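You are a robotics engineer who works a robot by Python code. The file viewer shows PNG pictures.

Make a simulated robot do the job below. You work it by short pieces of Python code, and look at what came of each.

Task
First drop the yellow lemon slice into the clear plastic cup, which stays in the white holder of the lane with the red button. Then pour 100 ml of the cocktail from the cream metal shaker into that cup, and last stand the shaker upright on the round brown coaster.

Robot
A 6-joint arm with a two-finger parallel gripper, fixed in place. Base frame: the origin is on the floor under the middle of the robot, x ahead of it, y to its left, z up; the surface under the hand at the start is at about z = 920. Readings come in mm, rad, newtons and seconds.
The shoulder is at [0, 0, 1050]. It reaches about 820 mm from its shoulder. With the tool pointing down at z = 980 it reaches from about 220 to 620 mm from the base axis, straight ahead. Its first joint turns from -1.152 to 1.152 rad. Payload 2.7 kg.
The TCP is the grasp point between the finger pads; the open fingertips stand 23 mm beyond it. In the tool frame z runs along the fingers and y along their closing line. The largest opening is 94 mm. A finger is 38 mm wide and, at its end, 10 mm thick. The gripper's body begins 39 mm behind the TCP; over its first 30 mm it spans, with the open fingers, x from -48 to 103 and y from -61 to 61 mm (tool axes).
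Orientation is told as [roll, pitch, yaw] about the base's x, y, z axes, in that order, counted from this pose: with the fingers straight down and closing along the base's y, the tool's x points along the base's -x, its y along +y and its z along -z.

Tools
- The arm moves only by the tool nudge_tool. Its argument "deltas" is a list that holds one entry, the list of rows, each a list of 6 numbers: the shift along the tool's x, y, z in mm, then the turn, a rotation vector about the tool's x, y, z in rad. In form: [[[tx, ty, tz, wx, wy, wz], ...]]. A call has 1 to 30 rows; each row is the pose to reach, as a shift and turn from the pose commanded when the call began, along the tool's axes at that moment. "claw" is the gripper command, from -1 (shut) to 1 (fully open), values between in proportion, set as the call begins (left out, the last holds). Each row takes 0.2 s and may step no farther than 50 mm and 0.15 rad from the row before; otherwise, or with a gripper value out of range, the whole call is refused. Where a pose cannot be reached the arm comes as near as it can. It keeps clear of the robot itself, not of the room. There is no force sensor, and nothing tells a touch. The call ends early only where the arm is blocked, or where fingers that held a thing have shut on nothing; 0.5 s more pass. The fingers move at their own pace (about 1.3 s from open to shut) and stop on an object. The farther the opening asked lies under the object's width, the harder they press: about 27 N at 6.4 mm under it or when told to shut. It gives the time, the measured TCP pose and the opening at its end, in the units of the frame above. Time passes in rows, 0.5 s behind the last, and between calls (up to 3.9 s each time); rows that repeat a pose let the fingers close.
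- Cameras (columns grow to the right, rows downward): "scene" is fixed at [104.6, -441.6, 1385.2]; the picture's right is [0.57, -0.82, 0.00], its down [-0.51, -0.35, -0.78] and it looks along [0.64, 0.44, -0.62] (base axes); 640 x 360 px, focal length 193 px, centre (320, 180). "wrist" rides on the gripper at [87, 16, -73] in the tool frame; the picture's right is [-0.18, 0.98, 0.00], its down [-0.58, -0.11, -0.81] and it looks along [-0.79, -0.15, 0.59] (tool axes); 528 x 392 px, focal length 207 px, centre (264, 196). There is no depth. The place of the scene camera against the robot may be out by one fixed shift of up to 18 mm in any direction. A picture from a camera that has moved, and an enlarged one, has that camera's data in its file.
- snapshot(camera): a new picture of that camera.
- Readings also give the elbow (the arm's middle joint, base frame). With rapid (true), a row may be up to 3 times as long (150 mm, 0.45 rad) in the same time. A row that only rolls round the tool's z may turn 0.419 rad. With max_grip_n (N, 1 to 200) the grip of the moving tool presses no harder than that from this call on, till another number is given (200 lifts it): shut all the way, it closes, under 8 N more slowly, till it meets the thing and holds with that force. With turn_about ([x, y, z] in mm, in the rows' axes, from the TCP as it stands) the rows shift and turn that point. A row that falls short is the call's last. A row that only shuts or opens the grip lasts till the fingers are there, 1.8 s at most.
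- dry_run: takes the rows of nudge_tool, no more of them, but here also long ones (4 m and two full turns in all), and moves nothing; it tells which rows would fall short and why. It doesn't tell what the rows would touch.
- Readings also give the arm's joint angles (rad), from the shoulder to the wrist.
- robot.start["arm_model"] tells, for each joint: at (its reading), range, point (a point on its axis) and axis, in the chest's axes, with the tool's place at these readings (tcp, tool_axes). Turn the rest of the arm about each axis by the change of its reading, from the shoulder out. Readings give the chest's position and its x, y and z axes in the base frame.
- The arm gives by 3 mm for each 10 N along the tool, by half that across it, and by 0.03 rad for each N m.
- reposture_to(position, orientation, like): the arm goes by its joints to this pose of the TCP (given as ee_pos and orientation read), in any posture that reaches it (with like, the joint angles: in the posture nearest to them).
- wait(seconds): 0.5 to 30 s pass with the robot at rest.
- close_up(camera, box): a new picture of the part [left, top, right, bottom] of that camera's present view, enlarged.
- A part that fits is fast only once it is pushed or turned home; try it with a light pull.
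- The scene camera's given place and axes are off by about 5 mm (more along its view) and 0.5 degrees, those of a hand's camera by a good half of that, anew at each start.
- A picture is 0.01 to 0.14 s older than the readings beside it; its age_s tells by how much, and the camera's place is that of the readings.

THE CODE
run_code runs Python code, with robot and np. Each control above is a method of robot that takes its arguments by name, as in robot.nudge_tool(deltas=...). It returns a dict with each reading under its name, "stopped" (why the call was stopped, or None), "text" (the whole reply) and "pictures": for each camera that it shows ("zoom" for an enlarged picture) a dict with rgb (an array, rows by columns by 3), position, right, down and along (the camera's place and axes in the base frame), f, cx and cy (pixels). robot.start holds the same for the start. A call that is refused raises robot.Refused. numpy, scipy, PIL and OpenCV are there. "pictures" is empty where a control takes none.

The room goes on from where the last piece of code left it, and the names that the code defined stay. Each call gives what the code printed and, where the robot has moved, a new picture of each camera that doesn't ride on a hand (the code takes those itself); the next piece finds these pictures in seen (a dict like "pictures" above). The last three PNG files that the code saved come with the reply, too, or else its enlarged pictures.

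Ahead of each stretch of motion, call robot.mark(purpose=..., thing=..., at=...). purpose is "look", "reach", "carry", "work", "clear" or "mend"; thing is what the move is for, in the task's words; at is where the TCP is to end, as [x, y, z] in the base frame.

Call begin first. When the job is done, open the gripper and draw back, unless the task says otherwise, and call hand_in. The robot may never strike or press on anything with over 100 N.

Request:
begin()

```text
The code runs in /workdir/runs/start0.
time_s: 0.0
ee_pos: [357.4, 12.8, 1315.4]
orientation: [0.0, -0.003, -0.002]
width: 94.0
joint angles: [-0.171, 0.093, 0.0, 1.176, 0.0, 1.871, 0.171]
elbow: [58.1, 8.0, 1368.2]
chest position: [0.6, -0.4, 1049.9]
chest axes: [[1.0, -0.0002, 0.0], [0.0002, 1.0, 0.0], [0.0, 0.0, 1.0]]
at 0 s; pictures: scene
```

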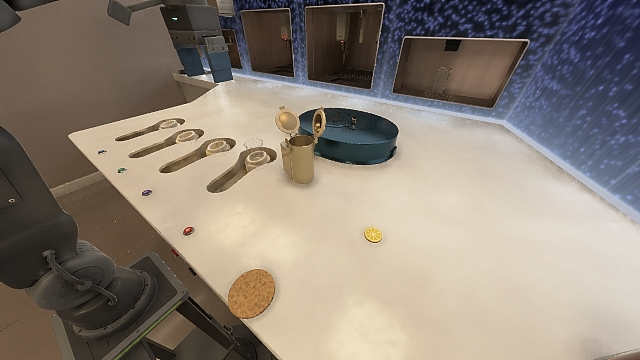

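```python
print(robot.start.keys())
print(robot.start['arm_model'])
print(robot.start['text'])
from PIL import Image
r=robot.snapshot(camera='wrist')
print(r['text'])
p=r['pictures']['wrist']; print({k:v for k,v in p.items() if k!='rgb'})
W0=p
Image.fromarray(p['rgb']).resize((1056,784),Image.LANCZOS).save('w0.png')
S0=robot.start['pictures']['scene']; print({k:v for k,v in S0.items() if k!='rgb'})
z=robot.close_up(camera='scene',box=[220,90,360,200])
Z0=z['pictures']['zoom'];print({k:v for k,v in Z0.items() if k!='rgb'},Z0['rgb'].shape)
Image.fromarray(Z0['rgb']).save('z0.png')
```

```text
dict_keys(['stopped', 'text', 'time_s', 'ee_pos', 'orientation', 'width', 'joint angles', 'elbow', 'chest position', 'chest axes', 'pictures', 'arm_model'])
{'at': [-0.17104, 0.09285, 0.0, 1.17688, 0.00087, 1.87029, 0.17104], 'range': [[-1.11701, 1.11701], [-1.46608, 2.05949], [0.0, 0.0], [0.03491, 2.56563], [-2.86234, 2.86234], [-2.00713, 2.00713], [-3.00197, 3.00197]], 'point': [[0.0, 0.0, -117.0], [0.0, 0.0, 0.0], [8.8, 1.5, 95.6], [56.9, 9.8, 316.0], [145.1, 25.1, 373.3], [358.1, 12.6, 437.8], [358.2, 12.6, 372.8]], 'axis': [[0.0, 0.0, -1.0], [-0.1703, 0.9854, 0.0], [0.0, 0.0, 0.0], [-0.1703, 0.9854, 0.0], [0.9411, 0.1626, 0.2964], [-0.1705, 0.9854, 0.0008], [0.0013, 0.0011, -1.0]], 'slides': [False, False, False, False, False, False, False], 'tcp': [358.4, 12.7, 265.8], 'tool_axes': [[-1.0, -0.0004, -0.0013], [-0.0004, 1.0, 0.0011], [0.0013, 0.0011, -1.0]]}
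time_s: 0.0
ee_pos: [357.4, 12.8, 1315.4]
orientation: [0.0, -0.003, -0.002]
width: 94.0
joint angles: [-0.171, 0.093, 0.0, 1.176, 0.0, 1.871, 0.171]
elbow: [58.1, 8.0, 1368.2]
chest position: [0.6, -0.4, 1049.9]
chest axes: [[1.0, -0.0002, 0.0], [0.0002, 1.0, 0.0], [0.0, 0.0, 1.0]]
taken
{'position': array([ 271.6,   28.5, 1388.9]), 'right': array([0.1852, 0.9827, 0.0028]), 'down': array([ 0.5803, -0.1116,  0.8067]), 'along': array([ 0.7931, -0.1477, -0.5908]), 'f': 207.3, 'cx': 264.0, 'cy': 196.0, 'age_s': 0.104}
{'position': array([ 104.6, -441.6, 1385.2]), 'right': array([ 0.5683, -0.8228,  0.    ]), 'down': array([-0.5119, -0.3536, -0.7829]), 'along': array([ 0.6442,  0.4449, -0.6222]), 'f': 193.0, 'cx': 320.0, 'cy': 180.0, 'age_s': 0.106}
{'position': array([ 104.6, -441.6, 1385.2]), 'right': array([ 0.5683, -0.8228,  0.    ]), 'down': array([-0.5119, -0.3536, -0.7829]), 'along': array([ 0.6442,  0.4449, -0.6222]), 'f': 631.7, 'cx': 418.2, 'cy': 294.5, 'age_s': 0.106} (360, 640, 3)
at 0 s; pictures: w0.png, z0.png
```

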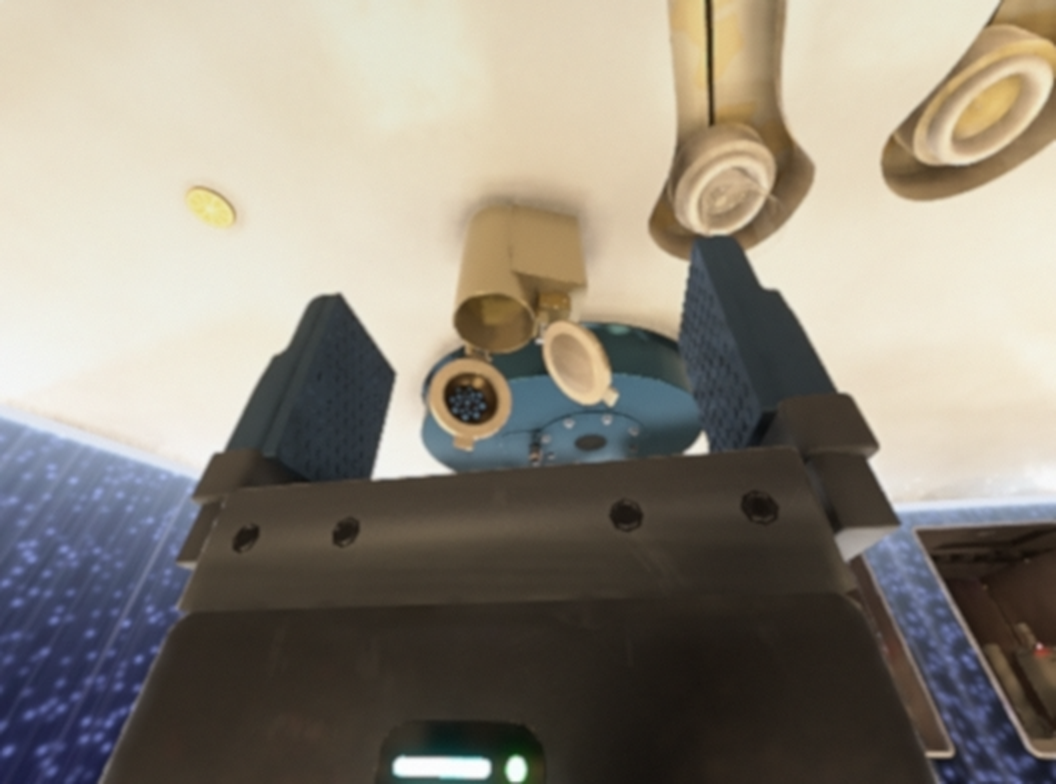

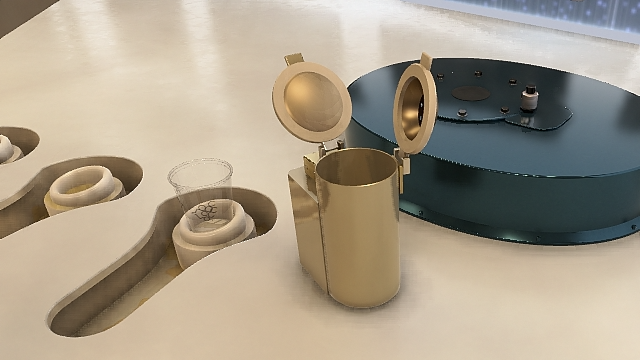

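```python
def zoom(cam,box,name=None,scale=2):
    z=robot.close_up(camera=cam,box=box)['pictures']['zoom']
    if name:
        im=Image.fromarray(z['rgb']); im.resize((im.width*scale,im.height*scale),Image.LANCZOS).save(name)
    print(name,{k:v for k,v in z.items() if k in('f','cx','cy')},z['rgb'].shape)
    return z
Z1=zoom('scene',[225,100,380,187],'z1.png')
Z2=zoom('wrist',[200,90,400,240],'z2.png')
Z3=zoom('scene',[205,127,312,187],'z3.png')
```

```text
z1.png {'f': 797.0, 'cx': 392.3, 'cy': 330.7} (360, 640, 3)
z2.png {'f': 541.8, 'cx': 169.9, 'cy': 277.0} (392, 528, 3)
z3.png {'f': 1154.6, 'cx': 687.9, 'cy': 317.6} (360, 640, 3)
at 0 s; pictures: z1.png, z2.png, z3.png
```

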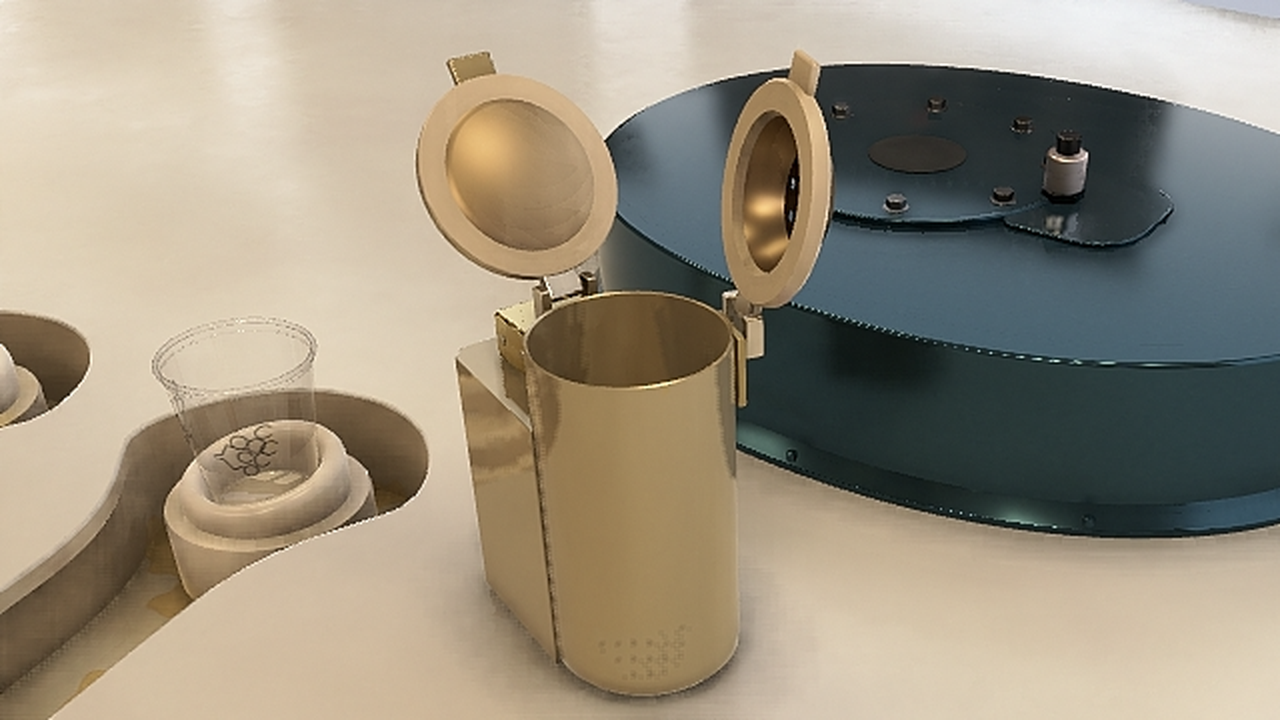

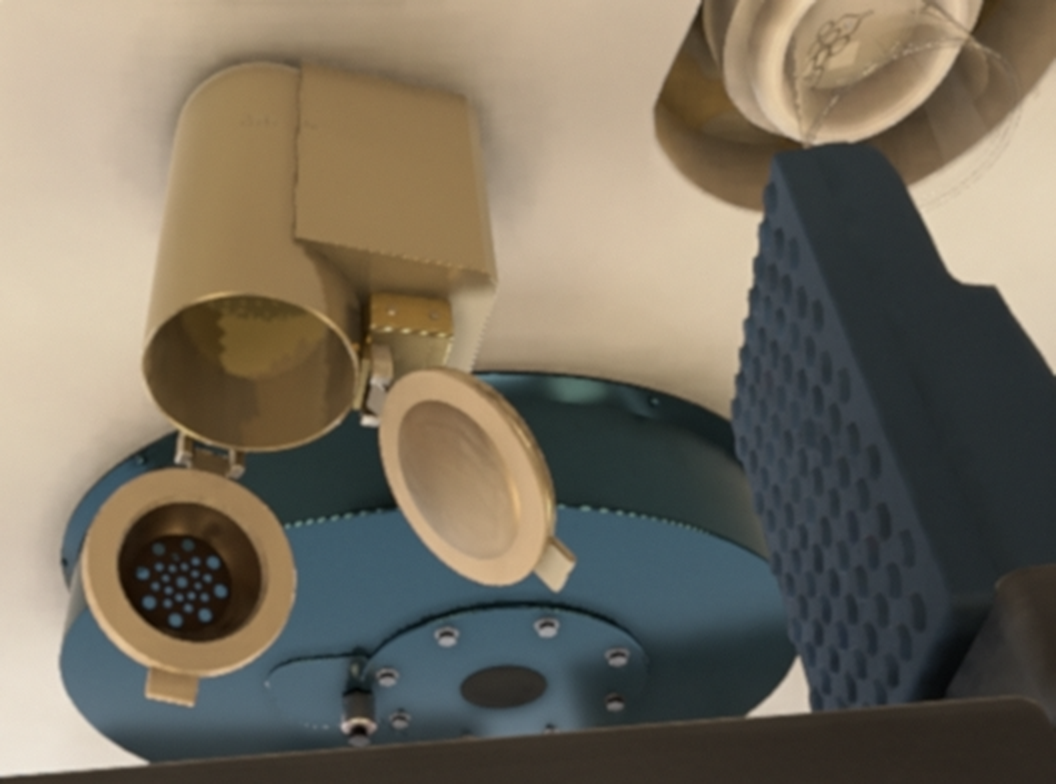

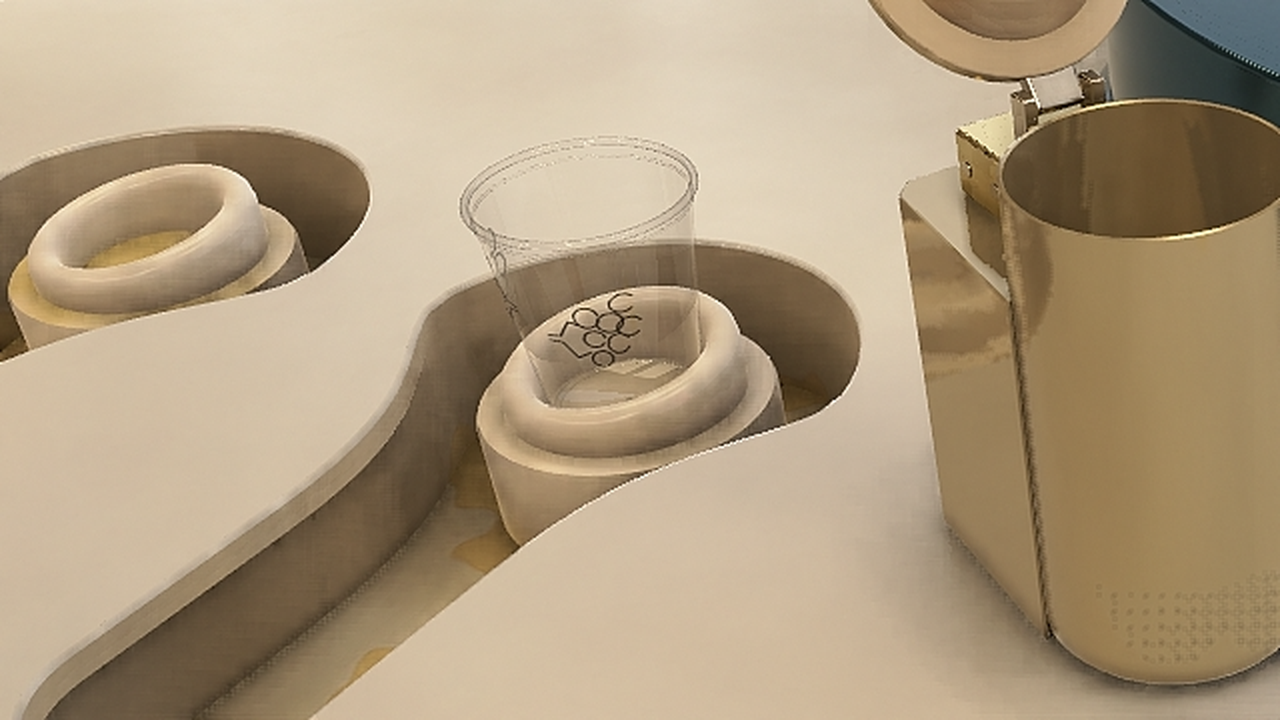

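```python
Z4=zoom('scene',[320,205,427,265],'z4.png')
Z5=zoom('wrist',[62,70,150,135],'z5.png')
Z6=zoom('wrist',[212,125,300,190],'z6.png')
```

```text
z4.png {'f': 1154.6, 'cx': 0.0, 'cy': -149.0} (360, 640, 3)
z5.png {'f': 1244.0, 'cx': 1212.0, 'cy': 757.0} (392, 528, 3)
z6.png {'f': 1244.0, 'cx': 312.0, 'cy': 427.0} (392, 528, 3)
at 0 s; pictures: z4.png, z5.png, z6.png
```

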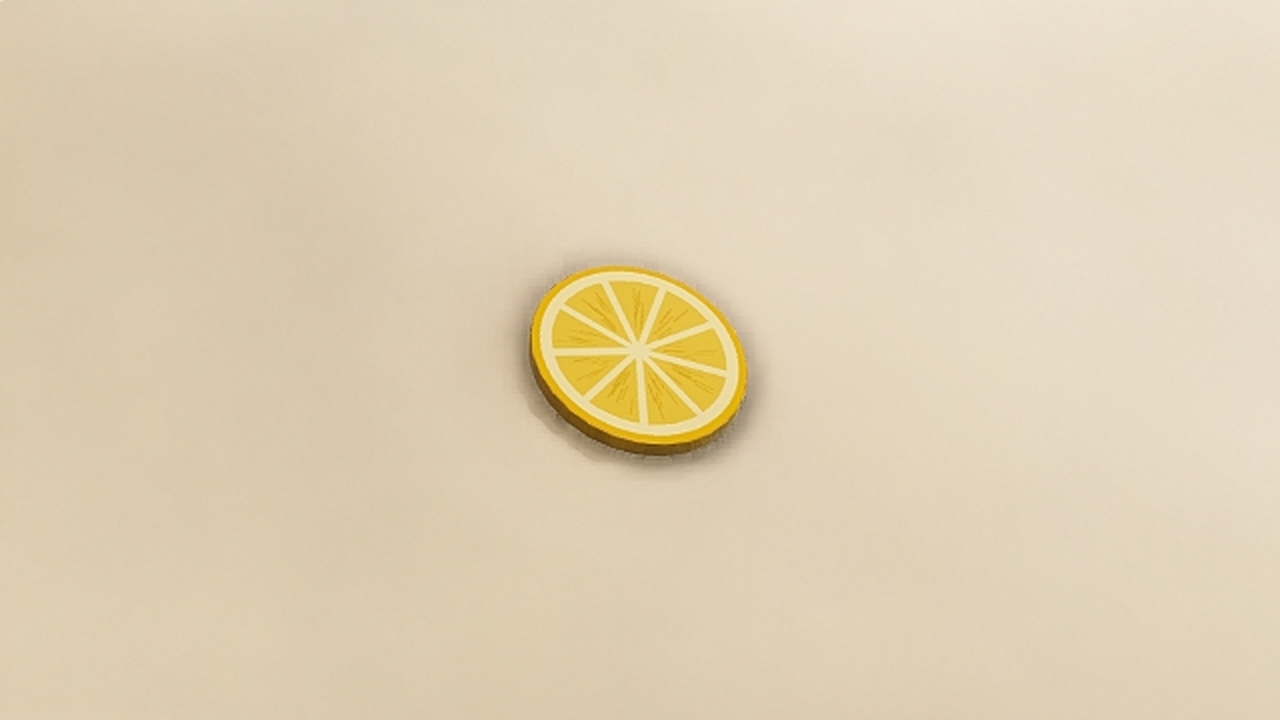

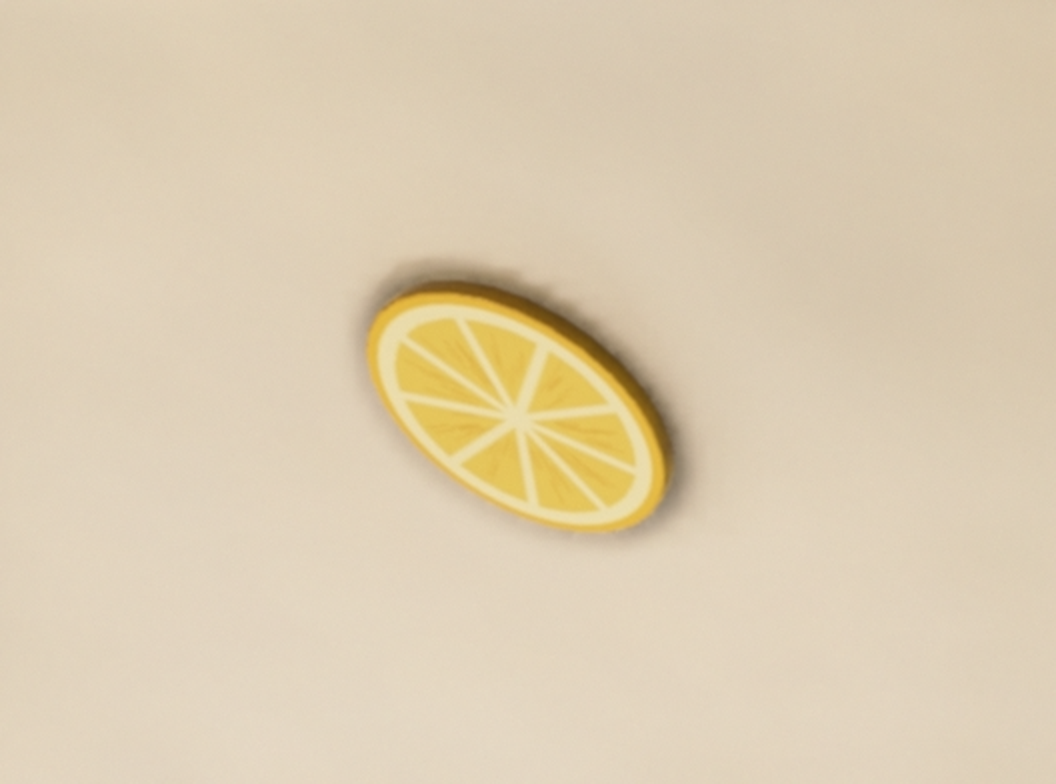

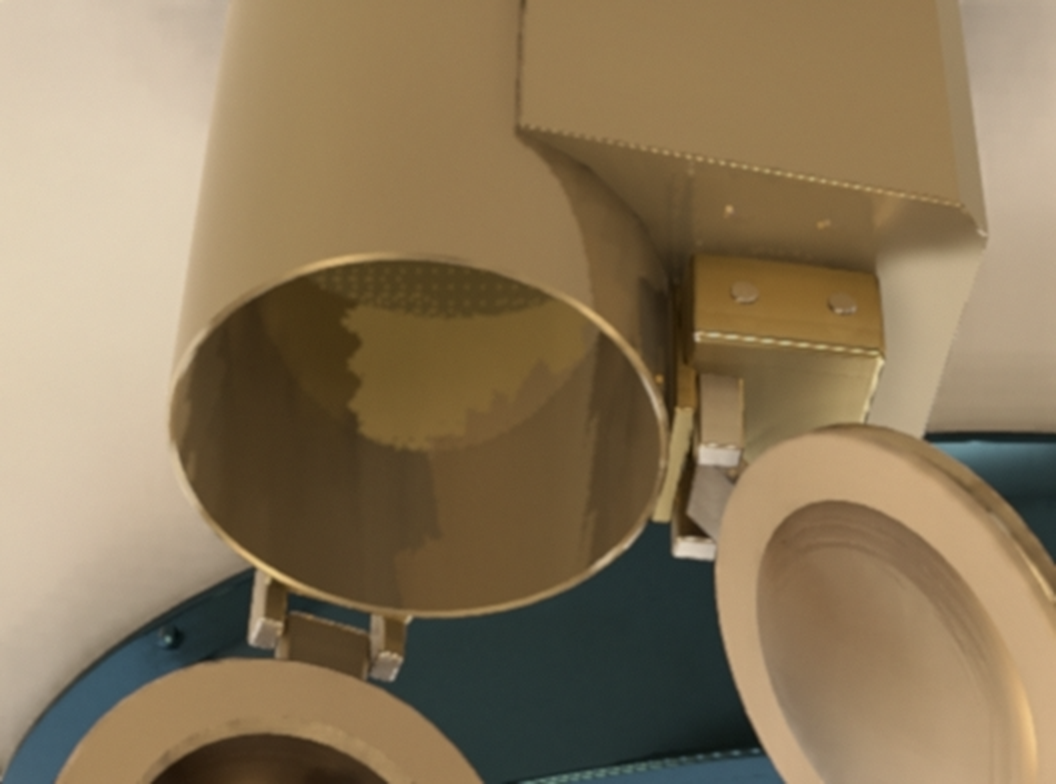

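```python
Z7=zoom('scene',[200,262,307,322],'z7.png')
Z8=zoom('wrist',[322,60,420,133],'z8.png')
Z9=zoom('scene',[130,0,290,90],'z9.png')
```

```text
z7.png {'f': 1154.6, 'cx': 717.8, 'cy': -489.9} (360, 640, 3)
z8.png {'f': 1113.4, 'cx': -310.6, 'cy': 730.3} (392, 528, 3)
z9.png {'f': 772.1, 'cx': 760.0, 'cy': 720.0} (360, 640, 3)
at 0 s; pictures: z7.png, z8.png, z9.png
```

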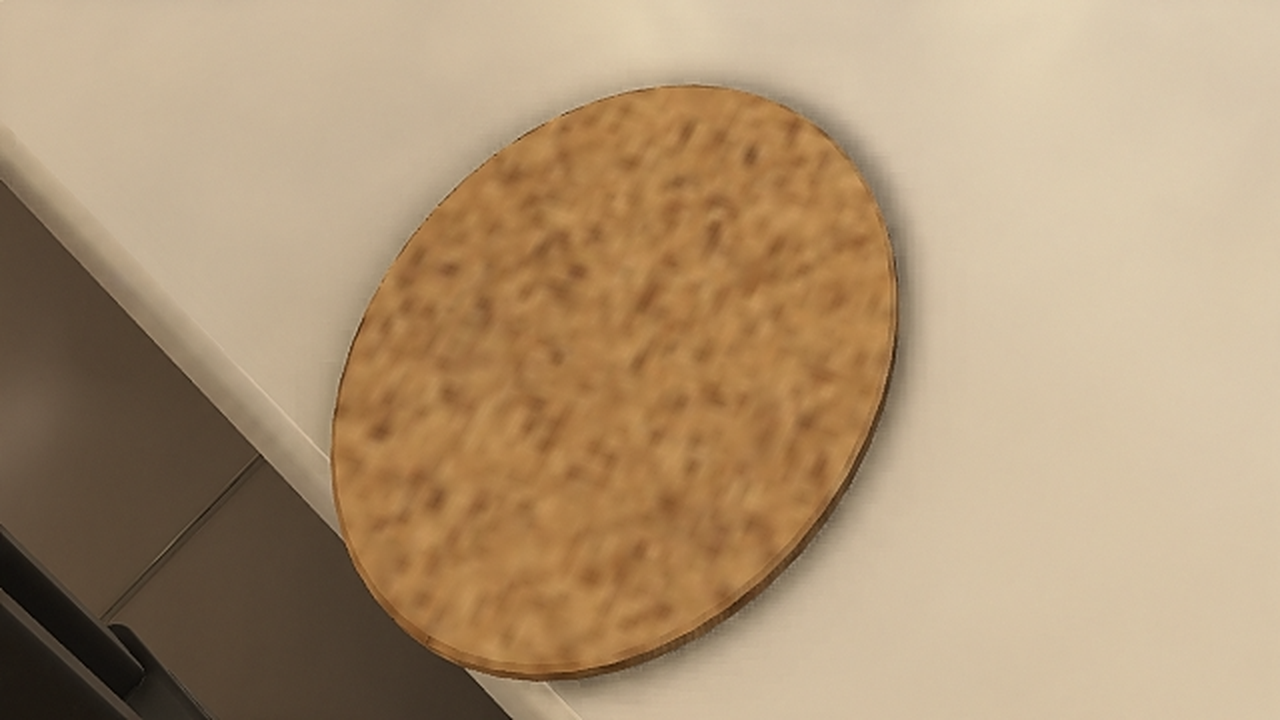

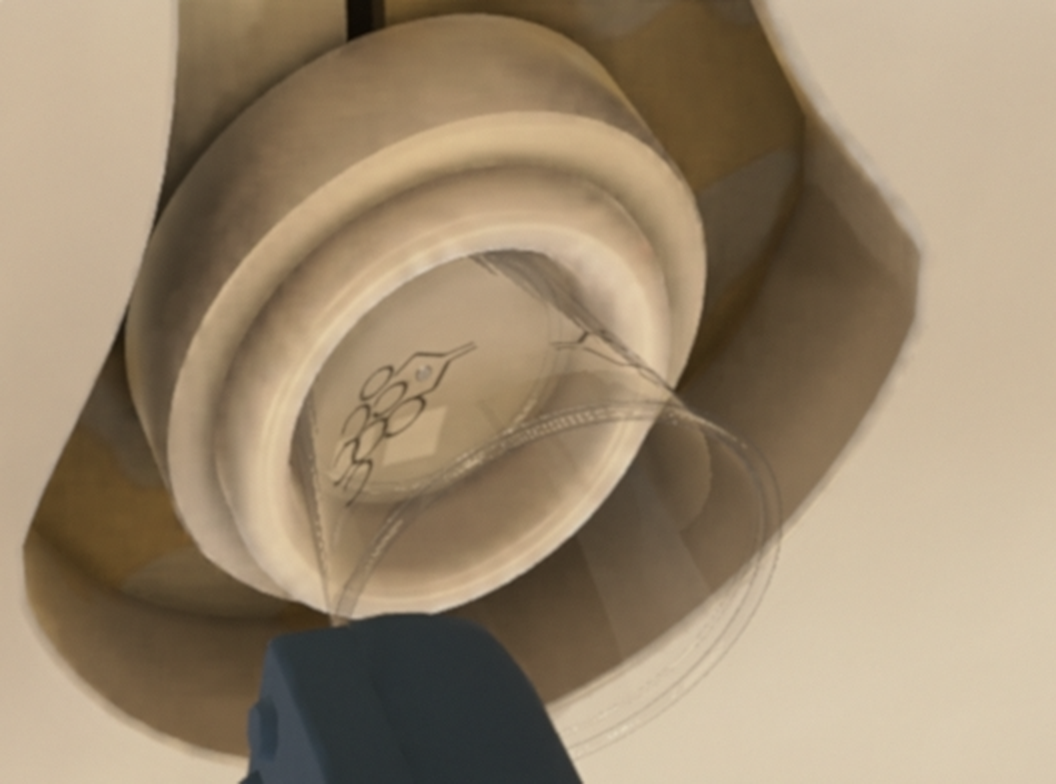

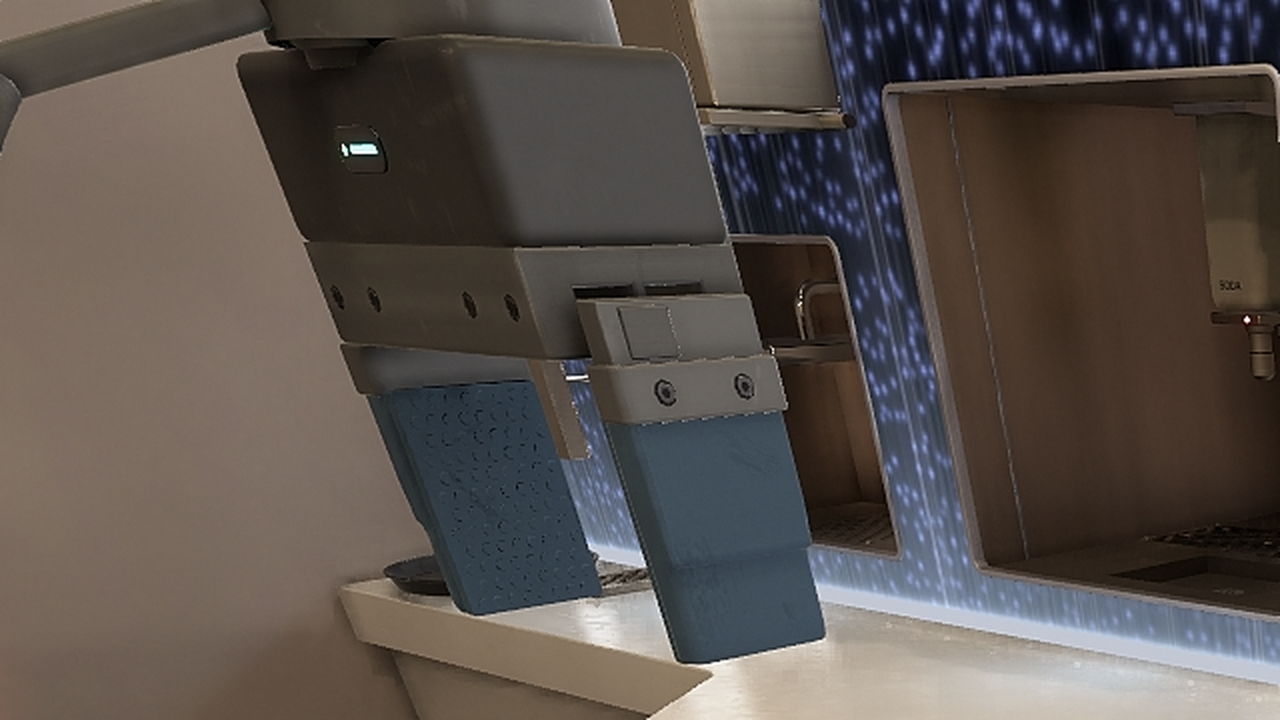

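```python
from scipy.optimize import least_squares
from scipy.spatial.transform import Rotation as Rot, Slerp
np.set_printoptions(precision=3,suppress=True,linewidth=150)
def ray(P,U,V,s=2):
    d=P['along']+P['right']*(U/s-P['cx'])/P['f']+P['down']*(V/s-P['cy'])/P['f']
    return np.array(P['position'],float),d/np.linalg.norm(d)
def onz(P,U,V,z,s=2):
    o,d=ray(P,U,V,s); return o+d*(z-o[2])/d[2]
def proj(P,X,s=2):
    X=np.asarray(X,float)-P['position']
    a=X@P['along']
    return np.stack([(X@P['right']/a*P['f']+P['cx'])*s,(X@P['down']/a*P['f']+P['cy'])*s],-1)
def tri(*obs):
    A=np.zeros((3,3));b=np.zeros(3);rs=[ray(*o) for o in obs]
    for o,d in rs:
        M=np.eye(3)-np.outer(d,d);A+=M;b+=M@o
    X=np.linalg.solve(A,b)
    return X,[ (np.eye(3)-np.outer(d,d))@(o-X) for o,d in rs]
def circ(P,pts,z):
    X=np.array([onz(P,u,v,z)[:2] for u,v in pts])
    f=lambda p:np.linalg.norm(X-p[:2],axis=1)-p[2]
    r=least_squares(f,[*X.mean(0),30]);return r.x,np.abs(r.fun).max()
print('lemon',tri((Z4,639,350),(Z5,517,418)))
print('tab1',tri((Z1,468,55),(Z2,566,577)))
print('tab2',tri((Z1,808,58),(Z2,170,702)))
print('disc',tri((Z1,918,154),(Z2,503,686)))
print('blockcorner',tri((Z1,531,432),(Z2,296,237)))
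print('blockcorner bottom',tri((Z1,557,662),(Z2,302,63)))
print('smallblock',tri((Z3,957,131),(Z6,882,354)))
print('fingertip',proj(Z9,[[357.4-19,12.8-57,1315.4-23],[357.4+19,12.8-57,1315.4-23],[357.4-19,12.8+47,1315.4-23],[357.4+19,12.8+47,1315.4-23]]))
rimS=[(525,345),(560,304),(635,292),(700,303),(735,337),(700,374),(630,388),(560,376)]
rimW=[(171,420),(220,318),(300,270),(400,256),(500,272),(600,322),(667,440),(620,550),(540,598),(440,615),(330,600),(220,535)]
for z in (1040,1050,1060,1070,1080,1090): print(z,circ(Z1,rimS,z),circ(Z6,rimW,z))
cupS=[(459,206),(490,166),(550,142),(610,135),(670,146),(700,180),(670,219),(610,243),(540,251),(485,239)]
cupW=[(335,610),(385,520),(460,455),(560,412),(660,401),(740,432),(781,520),(750,620),(680,697),(590,755)]
for z in (960,970,980,990,1000,1010): print('cup',z,circ(Z3,cupS,z),circ(Z8,cupW,z))
lemS=[(531,340),(555,285),(615,265),(690,287),(747,370),(720,425),(660,444),(580,418)]
lemW=[(367,350),(385,308),(440,291),(530,315),(620,385),(666,475),(645,518),(590,533),(500,508),(410,440)]
for z in (920,925,930): print('lem',z,circ(Z4,lemS,z),circ(Z5,lemW,z))
coS=[(332,440),(380,285),(500,150),(690,85),(820,130),(896,290),(850,470),(720,610),(540,672),(420,635),(350,550)]
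for z in (920,925,930): print('co',z,circ(Z7,coS,z))
```

```text
lemon (array([ 459.483, -378.711,  933.91 ]), [array([-1.443,  0.506, -1.056]), array([ 1.443, -0.506,  1.056])])
tab1 (array([ 586.424,   49.577, 1172.397]), [array([-1.298,  0.453, -1.869]), array([ 1.298, -0.453,  1.869])])
tab2 (array([ 615.16 , -100.633, 1190.698]), [array([-0.872,  0.307, -1.731]), array([ 0.872, -0.307,  1.731])])
disc (array([ 911.546,   19.159, 1034.355]), [array([-0.576,  0.207, -1.049]), array([ 0.576, -0.207,  1.049])])
blockcorner (array([ 516.989,  -32.948, 1054.226]), [array([-2.411,  0.828, -1.951]), array([ 2.411, -0.828,  1.951])])
blockcorner bottom (array([517.406, -32.929, 933.331]), [array([-2.747,  0.942, -1.634]), array([ 2.747, -0.942,  1.634])])
smallblock (array([ 556.085,   19.624, 1076.713]), [array([-2.19 ,  0.753, -2.047]), array([ 2.19 , -0.753,  2.047])])
fingertip [[741.752 688.062]
 [869.667 659.669]
 [518.934 637.08 ]
 [645.831 614.306]]
1040 (array([621.44 ,   3.306,  48.691]), np.float64(1.7294763378782108)) (array([602.007, -73.17 ,  48.05 ]), np.float64(0.5106608471931509))
1050 (array([606.468,  -9.583,  47.28 ]), np.float64(1.6793756897585226)) (array([592.537, -70.256,  46.673]), np.float64(0.4960245376080721))
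1060 (array([591.495, -22.471,  45.87 ]), np.float64(1.6292749804829825)) (array([583.067, -67.342,  45.296]), np.float64(0.4813882276145094))
1070 (array([576.523, -35.359,  44.459]), np.float64(1.5791742772413357)) (array([573.597, -64.428,  43.919]), np.float64(0.46675191790679804))
1080 (array([561.551, -48.248,  43.049]), np.float64(1.5290735725324822)) (array([564.127, -61.514,  42.542]), np.float64(0.4521156081223481))
1090 (array([546.579, -61.136,  41.638]), np.float64(1.4789728643876288)) (array([554.657, -58.6  ,  41.164]), np.float64(0.437479298553221))
cup 960 (array([597.952, 276.679,  46.776]), np.float64(1.4980590901811084)) (array([590.252, 223.842,  45.599]), np.float64(0.998376059399952))
cup 970 (array([586.349, 259.786,  45.676]), np.float64(1.4628272203755799)) (array([582.822, 219.287,  44.535]), np.float64(0.9750984646035263))
cup 980 (array([574.746, 242.893,  44.576]), np.float64(1.4275953510798658)) (array([575.393, 214.733,  43.472]), np.float64(0.9518208702840667))
cup 990 (array([563.144, 226.001,  43.476]), np.float64(1.3923634815664556)) (array([567.963, 210.178,  42.409]), np.float64(0.928543274372764))
cup 1000 (array([551.541, 209.108,  42.376]), np.float64(1.3571316112436307)) (array([560.534, 205.624,  41.346]), np.float64(0.9052656790627722))
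cup 1010 (array([539.938, 192.215,  41.276]), np.float64(1.3218997420611274)) (array([553.104, 201.069,  40.283]), np.float64(0.8819880838942638))
lem 920 (array([ 467.557, -376.31 ,   25.27 ]), np.float64(0.19199527164299823)) (array([ 467.104, -392.149,   25.24 ]), np.float64(0.39428598543068105))
lem 925 (array([ 463.656, -377.012,   24.998]), np.float64(0.18993169383898945)) (array([ 465.02 , -387.663,   24.971]), np.float64(0.39008161357970295))
lem 930 (array([ 459.755, -377.714,   24.727]), np.float64(0.1878681160582225)) (array([ 462.935, -383.178,   24.702]), np.float64(0.38587724184314354))
co 920 (array([ 169.017, -211.306,   50.816]), np.float64(0.29963440966083255))
co 925 (array([ 168.324, -213.781,   50.27 ]), np.float64(0.2964139192449551))
co 930 (array([ 167.632, -216.256,   49.723]), np.float64(0.29319342918283553))
at 0 s; pictures: none, as the robot has not moved
```

```python
Z10=zoom('scene',[155,26,262,86],'z10.png')
Z11=zoom('scene',[255,98,362,158],'z11.png')
Z12=zoom('wrist',[208,152,318,234],'z12.png')
```

```text
z10.png {'f': 1154.6, 'cx': 986.9, 'cy': 921.7} (360, 640, 3)
z11.png {'f': 1154.6, 'cx': 388.8, 'cy': 491.0} (360, 640, 3)
z12.png {'f': 991.2, 'cx': 268.8, 'cy': 210.3} (392, 528, 3)
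at 0 s; pictures: z10.png, z11.png, z12.png
```

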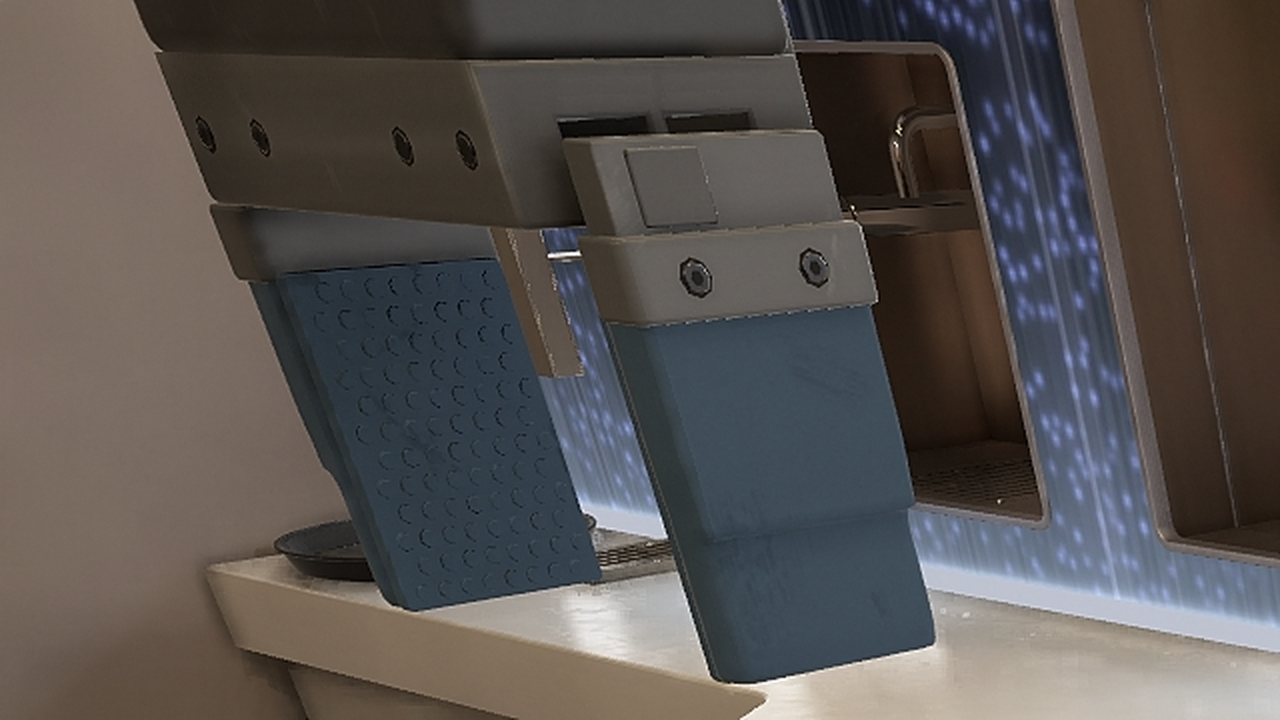

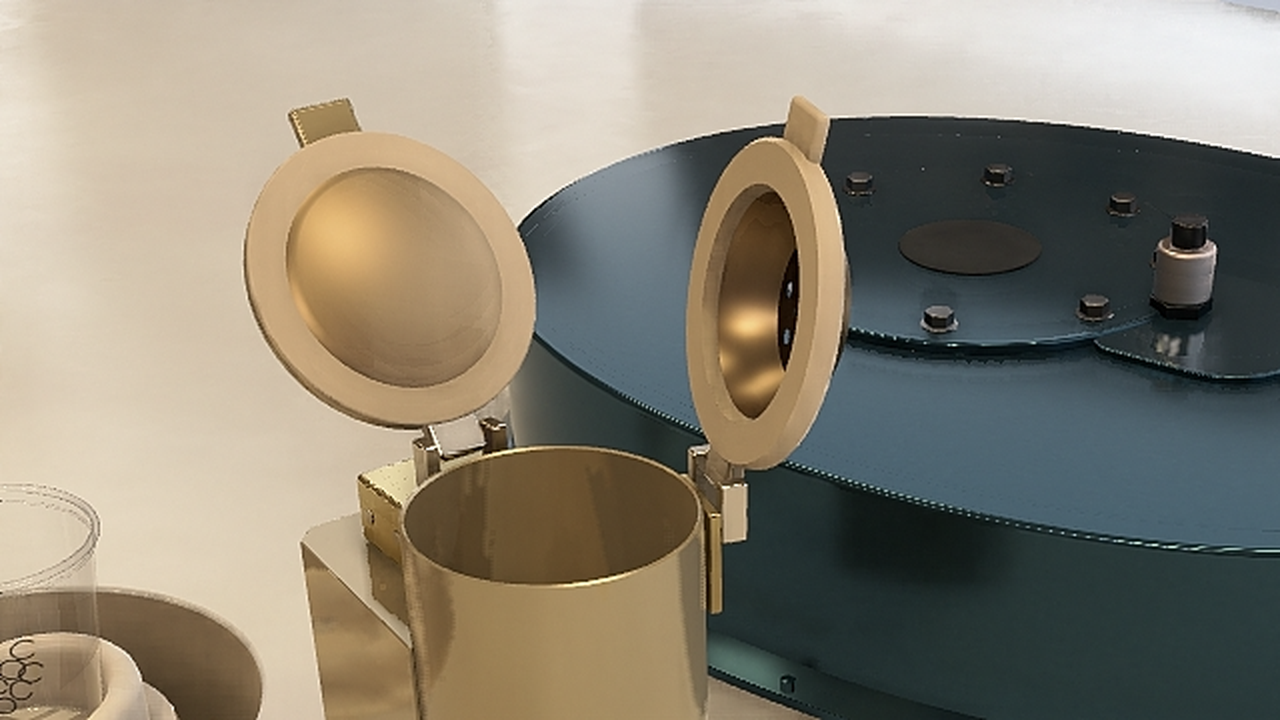

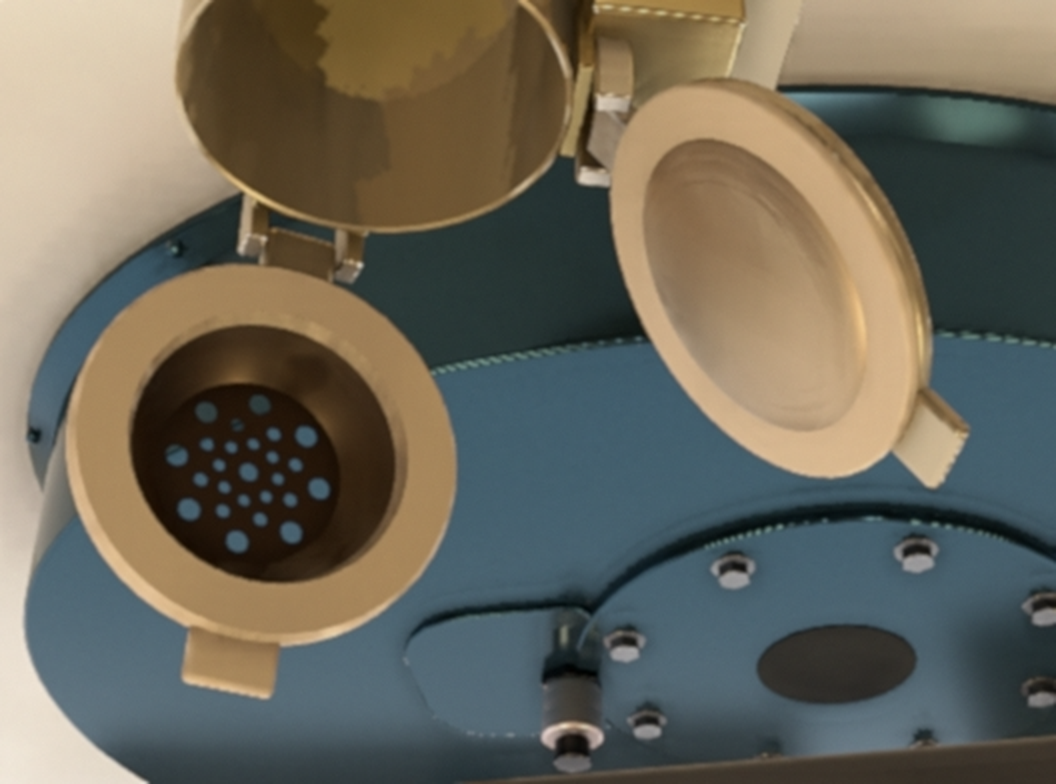

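```python
R0=np.diag([-1.,1,-1])
def Rof(ori): return Rot.from_euler('xyz',ori).as_matrix()@R0
def oriof(R): return Rot.from_matrix(R@R0).as_euler('xyz')
def isscene(P): return np.linalg.norm(P['position']-S0['position'])<0.5
def corr(P,c):
    Q=dict(P); A=np.stack([P['right'],P['down'],P['along']],1)
    t,r=(c[0:3],c[3:6]) if isscene(P) else (c[6:9],c[9:12])
    Q['position']=P['position']+A@t
    A=A@Rot.from_rotvec(r).as_matrix()
    Q['right'],Q['down'],Q['along']=A.T
    return Q
p0=np.array(robot.start['ee_pos']);Rs=Rof(robot.start['orientation'])
known=[(Z10,(408,611),p0+Rs@[19,47,23]),(Z10,(600,581),p0+Rs@[-19,47,23]),(Z10,(714,682),p0+Rs@[19,-47,23]),(Z10,(937,646),p0+Rs@[-19,-57,23])]
pts={'lemon':[(Z4,639,350),(Z5,517,418)],
'tab1a':[(Z11,290,110),(Z12,968,432)],'tab1b':[(Z11,349,99),(Z12,934,488)],
'tab2a':[(Z11,793,97),(Z12,270,697)],'tab2b':[(Z11,822,116),(Z12,183,683)],
'disc':[(Z11,970,247),(Z12,836,663)],'knob':[(Z11,1190,220),(Z12,573,762)],
'bolt1':[(Z11,939,312),(Z12,733,578)],'bolt2':[(Z11,1094,300),(Z12,625,652)],
'blk':[(Z1,531,432),(Z6,519,128)],'blkb':[(Z3,1049,636),(Z2,302,63)],'sm':[(Z3,957,131),(Z6,882,354)]}
circs={'rim':[(Z1,rimS),(Z6,rimW)],'cup':[(Z3,cupS),(Z8,cupW)],'lem':[(Z4,lemS),(Z5,lemW)]}
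cinit={'rim':[560,-60,1080,42],'cup':[560,210,1000,42],'lem':[465,-385,925,25]}
def BA(verbose=True):
    names=list(pts);cn=list(circs)
    x0=np.concatenate([np.zeros(12)]+[tri(*pts[n])[0] for n in names]+[cinit[n] for n in cn])
    def f(x):
        c=x[:12];res=[c[:3]/12,c[3:6]/0.007,c[6:9]/2.5,c[9:12]/0.004]
        for P,uv,X in known: res.append((proj(corr(P,c),X)-uv)/6)
        for i,n in enumerate(names):
            X=x[12+3*i:15+3*i]
            for P,u,v in pts[n]: res.append((proj(corr(P,c),X)-[u,v])/(1+2*P['f']/1000))
            if n=='blkb': res.append([(X[2]-921)/5])
        k=12+3*len(names)
        for i,n in enumerate(cn):
            q=x[k+4*i:k+4*i+4]
            for P,pp in circs[n]:
                Q=corr(P,c)
                res.append([(np.linalg.norm(onz(Q,u,v,q[2])[:2]-q[:2])-q[3])/1.2 for u,v in pp])
        return np.concatenate(res)
    r=least_squares(f,x0,x_scale='jac');x=r.x
    out={n:x[12+3*i:15+3*i] for i,n in enumerate(names)}
    k=12+3*len(names)
    out.update({n:x[k+4*i:k+4*i+4] for i,n in enumerate(cn)})
    if verbose:
        print('cal',x[:12],'cost',r.cost,len(r.fun),np.abs(r.fun).max())
        for n in out: print(n,out[n])
    return x[:12],out
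cal,G=BA()
for z in (920,925): print('co',circ(corr(Z7,cal),coS,z))
```

```text
cal [ 4.58   1.214  0.446 -0.006  0.01   0.003 -0.667 -3.137  1.997  0.     0.001 -0.002] cost 10.064037794858816 127 1.4268282287785352
lemon [ 464.737 -387.716  923.142]
tab1a [ 592.678   53.143 1159.915]
tab1b [ 610.595   46.201 1159.957]
tab2a [ 631.258  -97.192 1181.741]
tab2b [ 620.981 -113.092 1182.361]
disc [ 939.845   18.482 1016.15 ]
knob [ 934.331  -81.911 1050.768]
bolt1 [ 862.125  -12.703 1021.945]
bolt2 [ 906.518  -57.328 1022.017]
blk [ 526.08   -36.871 1042.839]
blkb [526.886 -36.523 918.528]
sm [ 568.063   18.055 1063.575]
rim [ 562.942  -61.735 1077.226   42.415]
cup [566.895 209.334 986.353  42.581]
lem [ 464.765 -387.593  922.653   24.928]
co (array([ 171.677, -220.426,   50.41 ]), np.float64(0.21993721992307513))
co (array([ 170.979, -222.853,   49.867]), np.float64(0.21756706597668796))
at 0 s; pictures: none, as the robot has not moved
```

```python
C=lambda P:corr(P,cal)
sc=G['rim'][:2]
for uv in [(519,128),(960,205),(987,235),(925,435)]: print(onz(C(Z6),*uv,1042.8))
for uv in [(900,196),(906,182),(958,165)]: print(onz(C(Z3),*uv,1042.8))
def oncyl(P,U,V,c,r,far=True):
    o,d=ray(P,U,V);a=d[:2]@d[:2];b=2*d[:2]@(o[:2]-c);cc=(o[:2]-c)@(o[:2]-c)-r*r
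    D=max(b*b-4*a*cc,0);t=(-b+(1 if far else -1)*np.sqrt(D))/(2*a);return o+t*d
print('level',oncyl(C(Z6),440,317,sc,41))
print('plate bottom',oncyl(C(Z11),716,612,sc,46,False),oncyl(C(Z11),716,514,sc,46,False))
print('bottom',oncyl(C(Z1),645,695,sc,42.5,False))
print('dots',oncyl(C(Z3),1143,596,sc,42.5,False),oncyl(C(Z3),1144,612,sc,42.5,False),oncyl(C(Z3),1160,596,sc,42.5,False),oncyl(C(Z3),1147,657,sc,42.5,False))
print('teal',circ(C(Z1),[(605,140),(700,85),(870,63),(1100,95),(830,315),(1000,352),(1180,365),(660,245)],1012))
AM=robot.start['arm_model'];q0=np.array(AM['at']);rng=np.array(AM['range']);chest=np.array([0,0,1050.])
AX=np.array(AM['axis']);PT=np.array(AM['point'])
def FK(q,full=False):
    R=np.eye(3);t=np.zeros(3);ps=[]
    for i in range(7):
        ps.append(R@PT[i]+t+chest)
        if i==2: continue
        Ri=Rot.from_rotvec(AX[i]/np.linalg.norm(AX[i])*(q[i]-q0[i])).as_matrix()
        t=R@(PT[i]-Ri@PT[i])+t;R=R@Ri
    p=R@np.array(AM['tcp'])+t+chest;Rt=R@np.array(AM['tool_axes']).T
    return (p,Rt,np.array(ps)) if full else (p,Rt)
J=[0,1,3,4,5,6]
def IK(p,R,qs,bounded=True):
    def f(x):
        q=np.zeros(7);q[J]=x;pp,RR=FK(q)
        return np.r_[pp-p,200*Rot.from_matrix(RR@R.T).as_rotvec()]
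    x0=np.array(qs)[J]
    r=least_squares(f,np.clip(x0,rng[J,0]+1e-4,rng[J,1]-1e-4),bounds=(rng[J,0],rng[J,1]),max_nfev=60) if bounded else least_squares(f,x0,max_nfev=60)
    q=np.zeros(7);q[J]=r.x;return q,np.linalg.norm(r.fun)
def allIK(p,R,n=25):
    rs=np.random.RandomState(0);S=[]
    for k in range(n):
        q,e=IK(p,R,rng[:,0]+rs.rand(7)*(rng[:,1]-rng[:,0]))
        if e<0.5 and not any(np.abs(q-s).max()<0.05 for s in S): S.append(q)
    return S
def Rside(psi,pitch=0,tilt=0):
    psi,pitch,tilt=np.radians([psi,pitch,tilt])
    w=np.array([np.cos(psi),np.sin(psi),0]);up=np.array([0,0,1.])
    z=w*np.cos(pitch)-up*np.sin(pitch);x=up*np.cos(pitch)+w*np.sin(pitch)
    return Rot.from_rotvec(-w*tilt).as_matrix()@np.stack([x,np.cross(z,x),z],1)
print('grasp',allIK(np.array([560,-70,1005.]),Rside(71)))
for psi in (20,45,60,71):
    u=np.array([np.cos(np.radians(psi+90)),np.sin(np.radians(psi+90)),0])
    R=Rside(psi,0,78)
    print('pour',psi,allIK(np.array([567,209,1035.])-80*u-8*R[:,2],R,15))
for psi in (-150,-120,-90,-70,-50,-30,120,150,180):
    R=Rside(psi)
    print('coaster',psi,allIK(np.array([171,-222,1010.])-8*R[:,2],R,15))
```

```text
[ 526.356  -36.931 1042.8  ]
[ 555.974   34.036 1042.8  ]
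[ 563.371   38.154 1042.8  ]
[ 609.266   23.373 1042.8  ]
[ 554.78   32.68 1042.8 ]
[ 562.544   37.44  1042.8  ]
[ 580.141   31.756 1042.8  ]
level [602.772 -71.46  997.327]
plate bottom [ 585.897 -101.598 1047.265] [ 589.854  -99.264 1076.288]
bottom [528.474 -86.598 921.308]
dots [524.632 -80.135 955.575] [524.604 -80.077 949.413] [527.169 -84.681 955.94 ] [524.55  -79.964 931.717]
teal (array([922.903, -16.011, 210.793]), np.float64(31.711085660526976))
grasp [array([0.428, 1.044, 0.   , 1.065, 1.521, 1.654, 1.031]), array([ 0.44 ,  1.014,  0.   ,  1.408, -1.652, -1.642, -2.425])]
pour 20 [array([-0.063,  0.682,  0.   ,  1.798,  2.784,  0.941, -1.145]), array([-0.281,  0.677,  0.   ,  1.869, -0.082, -0.977,  1.826])]
pour 45 [array([ 0.001,  0.828,  0.   ,  1.419,  2.129,  0.987, -0.638]), array([-0.12 ,  0.809,  0.   ,  1.677, -0.78 , -1.07 ,  2.224])]
pour 60 [array([ 0.001,  0.959,  0.   ,  1.134,  1.851,  1.123, -0.377]), array([-0.063,  0.932,  0.   ,  1.452, -1.121, -1.181,  2.448])]
pour 71 [array([-0.011,  1.082,  0.   ,  0.879,  1.706,  1.255, -0.202]), array([-0.042,  1.049,  0.   ,  1.227, -1.322, -1.289,  2.61 ])]
coaster -150 [array([ 0.291,  0.59 ,  0.   ,  2.274, -0.834,  1.76 , -0.204]), array([ 0.454,  0.612,  0.   ,  2.018,  2.103, -1.848,  2.706])]
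coaster -120 [array([ 0.288,  0.499,  0.   ,  2.294,  1.793, -1.651,  2.802])]
coaster -90 []
coaster -70 []
coaster -50 []
coaster -30 []
coaster 120 []
coaster 150 []
coaster 180 [array([ 0.461,  0.702,  0.   ,  1.993, -0.504,  1.969, -0.21 ])]
at 0 s; pictures: none, as the robot has not moved
```

```python
from scipy.interpolate import CubicSpline, PchipInterpolator
pc=np.array([357.9,12.8,1315.6]);Rc=Rof([0.0005,-0.002,-0.001])
LOG=[]
def rows_of(poses,p=None,R=None):
    p=pc if p is None else p;R=Rc if R is None else R
    return [[*map(float,R.T@(pp-p)),*map(float,Rot.from_matrix(R.T@RR).as_rotvec())] for pp,RR in poses]
def path(wps,vmax=42,wmax=0.125,start=None,ease=(1,1),nmin=2):
    W=[start or (pc,Rc)]+[(np.array(p,float),R) for p,R in wps]
    d=[max(np.linalg.norm(b[0]-a[0])/vmax,Rot.from_matrix(a[1].T@b[1]).magnitude()/wmax,1e-3) for a,b in zip(W,W[1:])]
    s=np.r_[0,np.cumsum(d)]
    P=PchipInterpolator(s,np.array([w[0] for w in W]));Sl=Slerp(s,Rot.from_matrix([w[1] for w in W]))
    ss=np.linspace(0,s[-1],400)
    return retime(P(ss),Sl(ss),vmax,wmax,ease,nmin)
def retime(PP,RR,vmax=42,wmax=0.125,ease=(1,1),nmin=2):
    dl=np.maximum(np.linalg.norm(np.diff(PP,axis=0),axis=1)/vmax,(RR[:-1].inv()*RR[1:]).magnitude()/wmax)+1e-9
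    L=np.r_[0,np.cumsum(dl)]
    n=nmin
    while True:
        k=np.arange(n);v=np.ones(n)
        if ease[0]: v=np.minimum(v,(k+1)/3)
        if ease[1]: v=np.minimum(v,(n-k)/3.5)
        if v.sum()>=L[-1]: break
        n+=1
    l=np.minimum(np.cumsum(v)/v.sum()*L[-1],L[-1])
    S2=Slerp(L,RR)
    return [(np.array([np.interp(a,L,PP[:,j]) for j in range(3)]),S2(a).as_matrix()) for a in l]
def go(poses,**kw):
    global pc,Rc,last
    r=robot.nudge_tool(deltas=[rows_of(poses)],**kw);last=r
    if r['stopped']: print('STOPPED',r['text'])
    else: pc,Rc=poses[-1]
    e=np.array(r['ee_pos'])-pc;er=Rot.from_matrix(Rof(r['orientation'])@Rc.T).as_rotvec()
    LOG.append((pc.copy(),Rc.copy(),r['ee_pos'],r['orientation'],r['joint angles']))
    print(len(poses),'rows t',r['time_s'],'pos',r['ee_pos'],'err',e,er,'w',r['width'],'q',r['joint angles'])
    return r
def dry(poses): print(robot.dry_run(deltas=[rows_of(poses)])['text'])
Rl=Rof([0,0,-0.6])
P1=path([([450,-340,1130],Rof([0,0,-0.55])),([464.7,-387.6,1020],Rl)])
print(len(P1));dry(P1)
A=np.array
dry([(A([464.7,-387.6,1020]),Rl),(A([464.7,-387.6,942]),Rl),(A([470,-300,1150]),Rl),(A([500,-80,1235]),Rl),(A([550,170,1200]),Rl),(A([567,209,1018]),Rl)])
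for p in ([464.7,-387.6,942],[500,-80,1235],[550,170,1200],[567,209,1018]): print(IK(A(p),Rl,q0))
```

```text
16
every row is in reach
would fall short: row 5 (row 5: joint 5 at its end (1 is at the shoulder); short by 50.0 mm and 0.0 rad; another posture of the arm reaches the last pose)
(array([ 0.615,  1.041,  0.   ,  0.849, -0.   ,  1.252, -0.015]), np.float64(5.429811035468394e-12))
(array([ 0.062,  0.587,  0.   ,  0.734, -0.   ,  1.82 ,  0.538]), np.float64(1.260123220383107e-13))
(array([-0.387,  0.967,  0.   ,  0.176, -0.005,  1.962,  0.985]), np.float64(12.143851863740098))
(array([-0.434,  0.98 ,  0.   ,  0.726, -0.   ,  1.436,  1.034]), np.float64(2.633704909219522e-13))
at 0 s; pictures: scene
```

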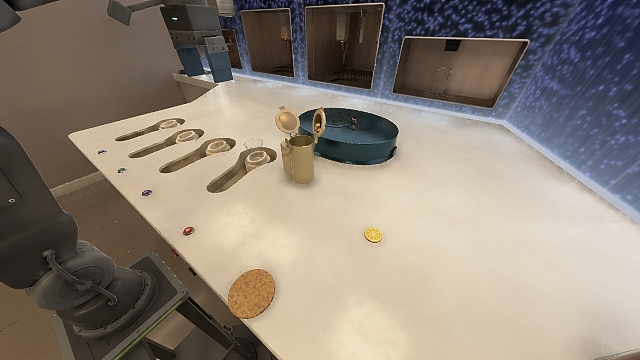

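```python
robot.mark(purpose='reach',thing='yellow lemon slice',at=[464.7,-387.6,942])
r=go(P1,claw=0.5)
def snap(cam,name=None,scale=2):
    z=robot.snapshot(camera=cam)['pictures'][cam]
    if name:
        im=Image.fromarray(z['rgb']); im.resize((im.width*scale,im.height*scale),Image.LANCZOS).save(name)
    return z
W1=snap('wrist','w1.png')
def zat(cam,P,X,w,name):
    u,v=proj(C(P),X,1);H,Wd=P['rgb'].shape[:2];h=w*H/Wd
    u=np.clip(u,w/2,Wd-w/2);v=np.clip(v,h/2,H-h/2)
    return zoom(cam,[float(u-w/2),float(v-h/2),float(u+w/2),float(v+h/2)],name)
Z13=zat('wrist',W1,G['lemon'],130,'z13.png')
Z14=zat('scene',S0,[464,-388,975],110,'z14.png')
```

```text
16 rows t 3.6 pos [464.3, -388.9, 1019.3] err [-0.4 -1.3 -0.7] [0.002 0.003 0.003] w 71.1 q [0.616, 0.986, 0.0, 0.709, 0.0, 1.45, -0.019]
z13.png {'f': 842.1, 'cx': 258.3, 'cy': 589.0} (392, 528, 3)
z14.png {'f': 1122.6, 'cx': -10.3, 'cy': -68.0} (360, 640, 3)
at 4 s; pictures: scene, w1.png, z13.png, z14.png
```

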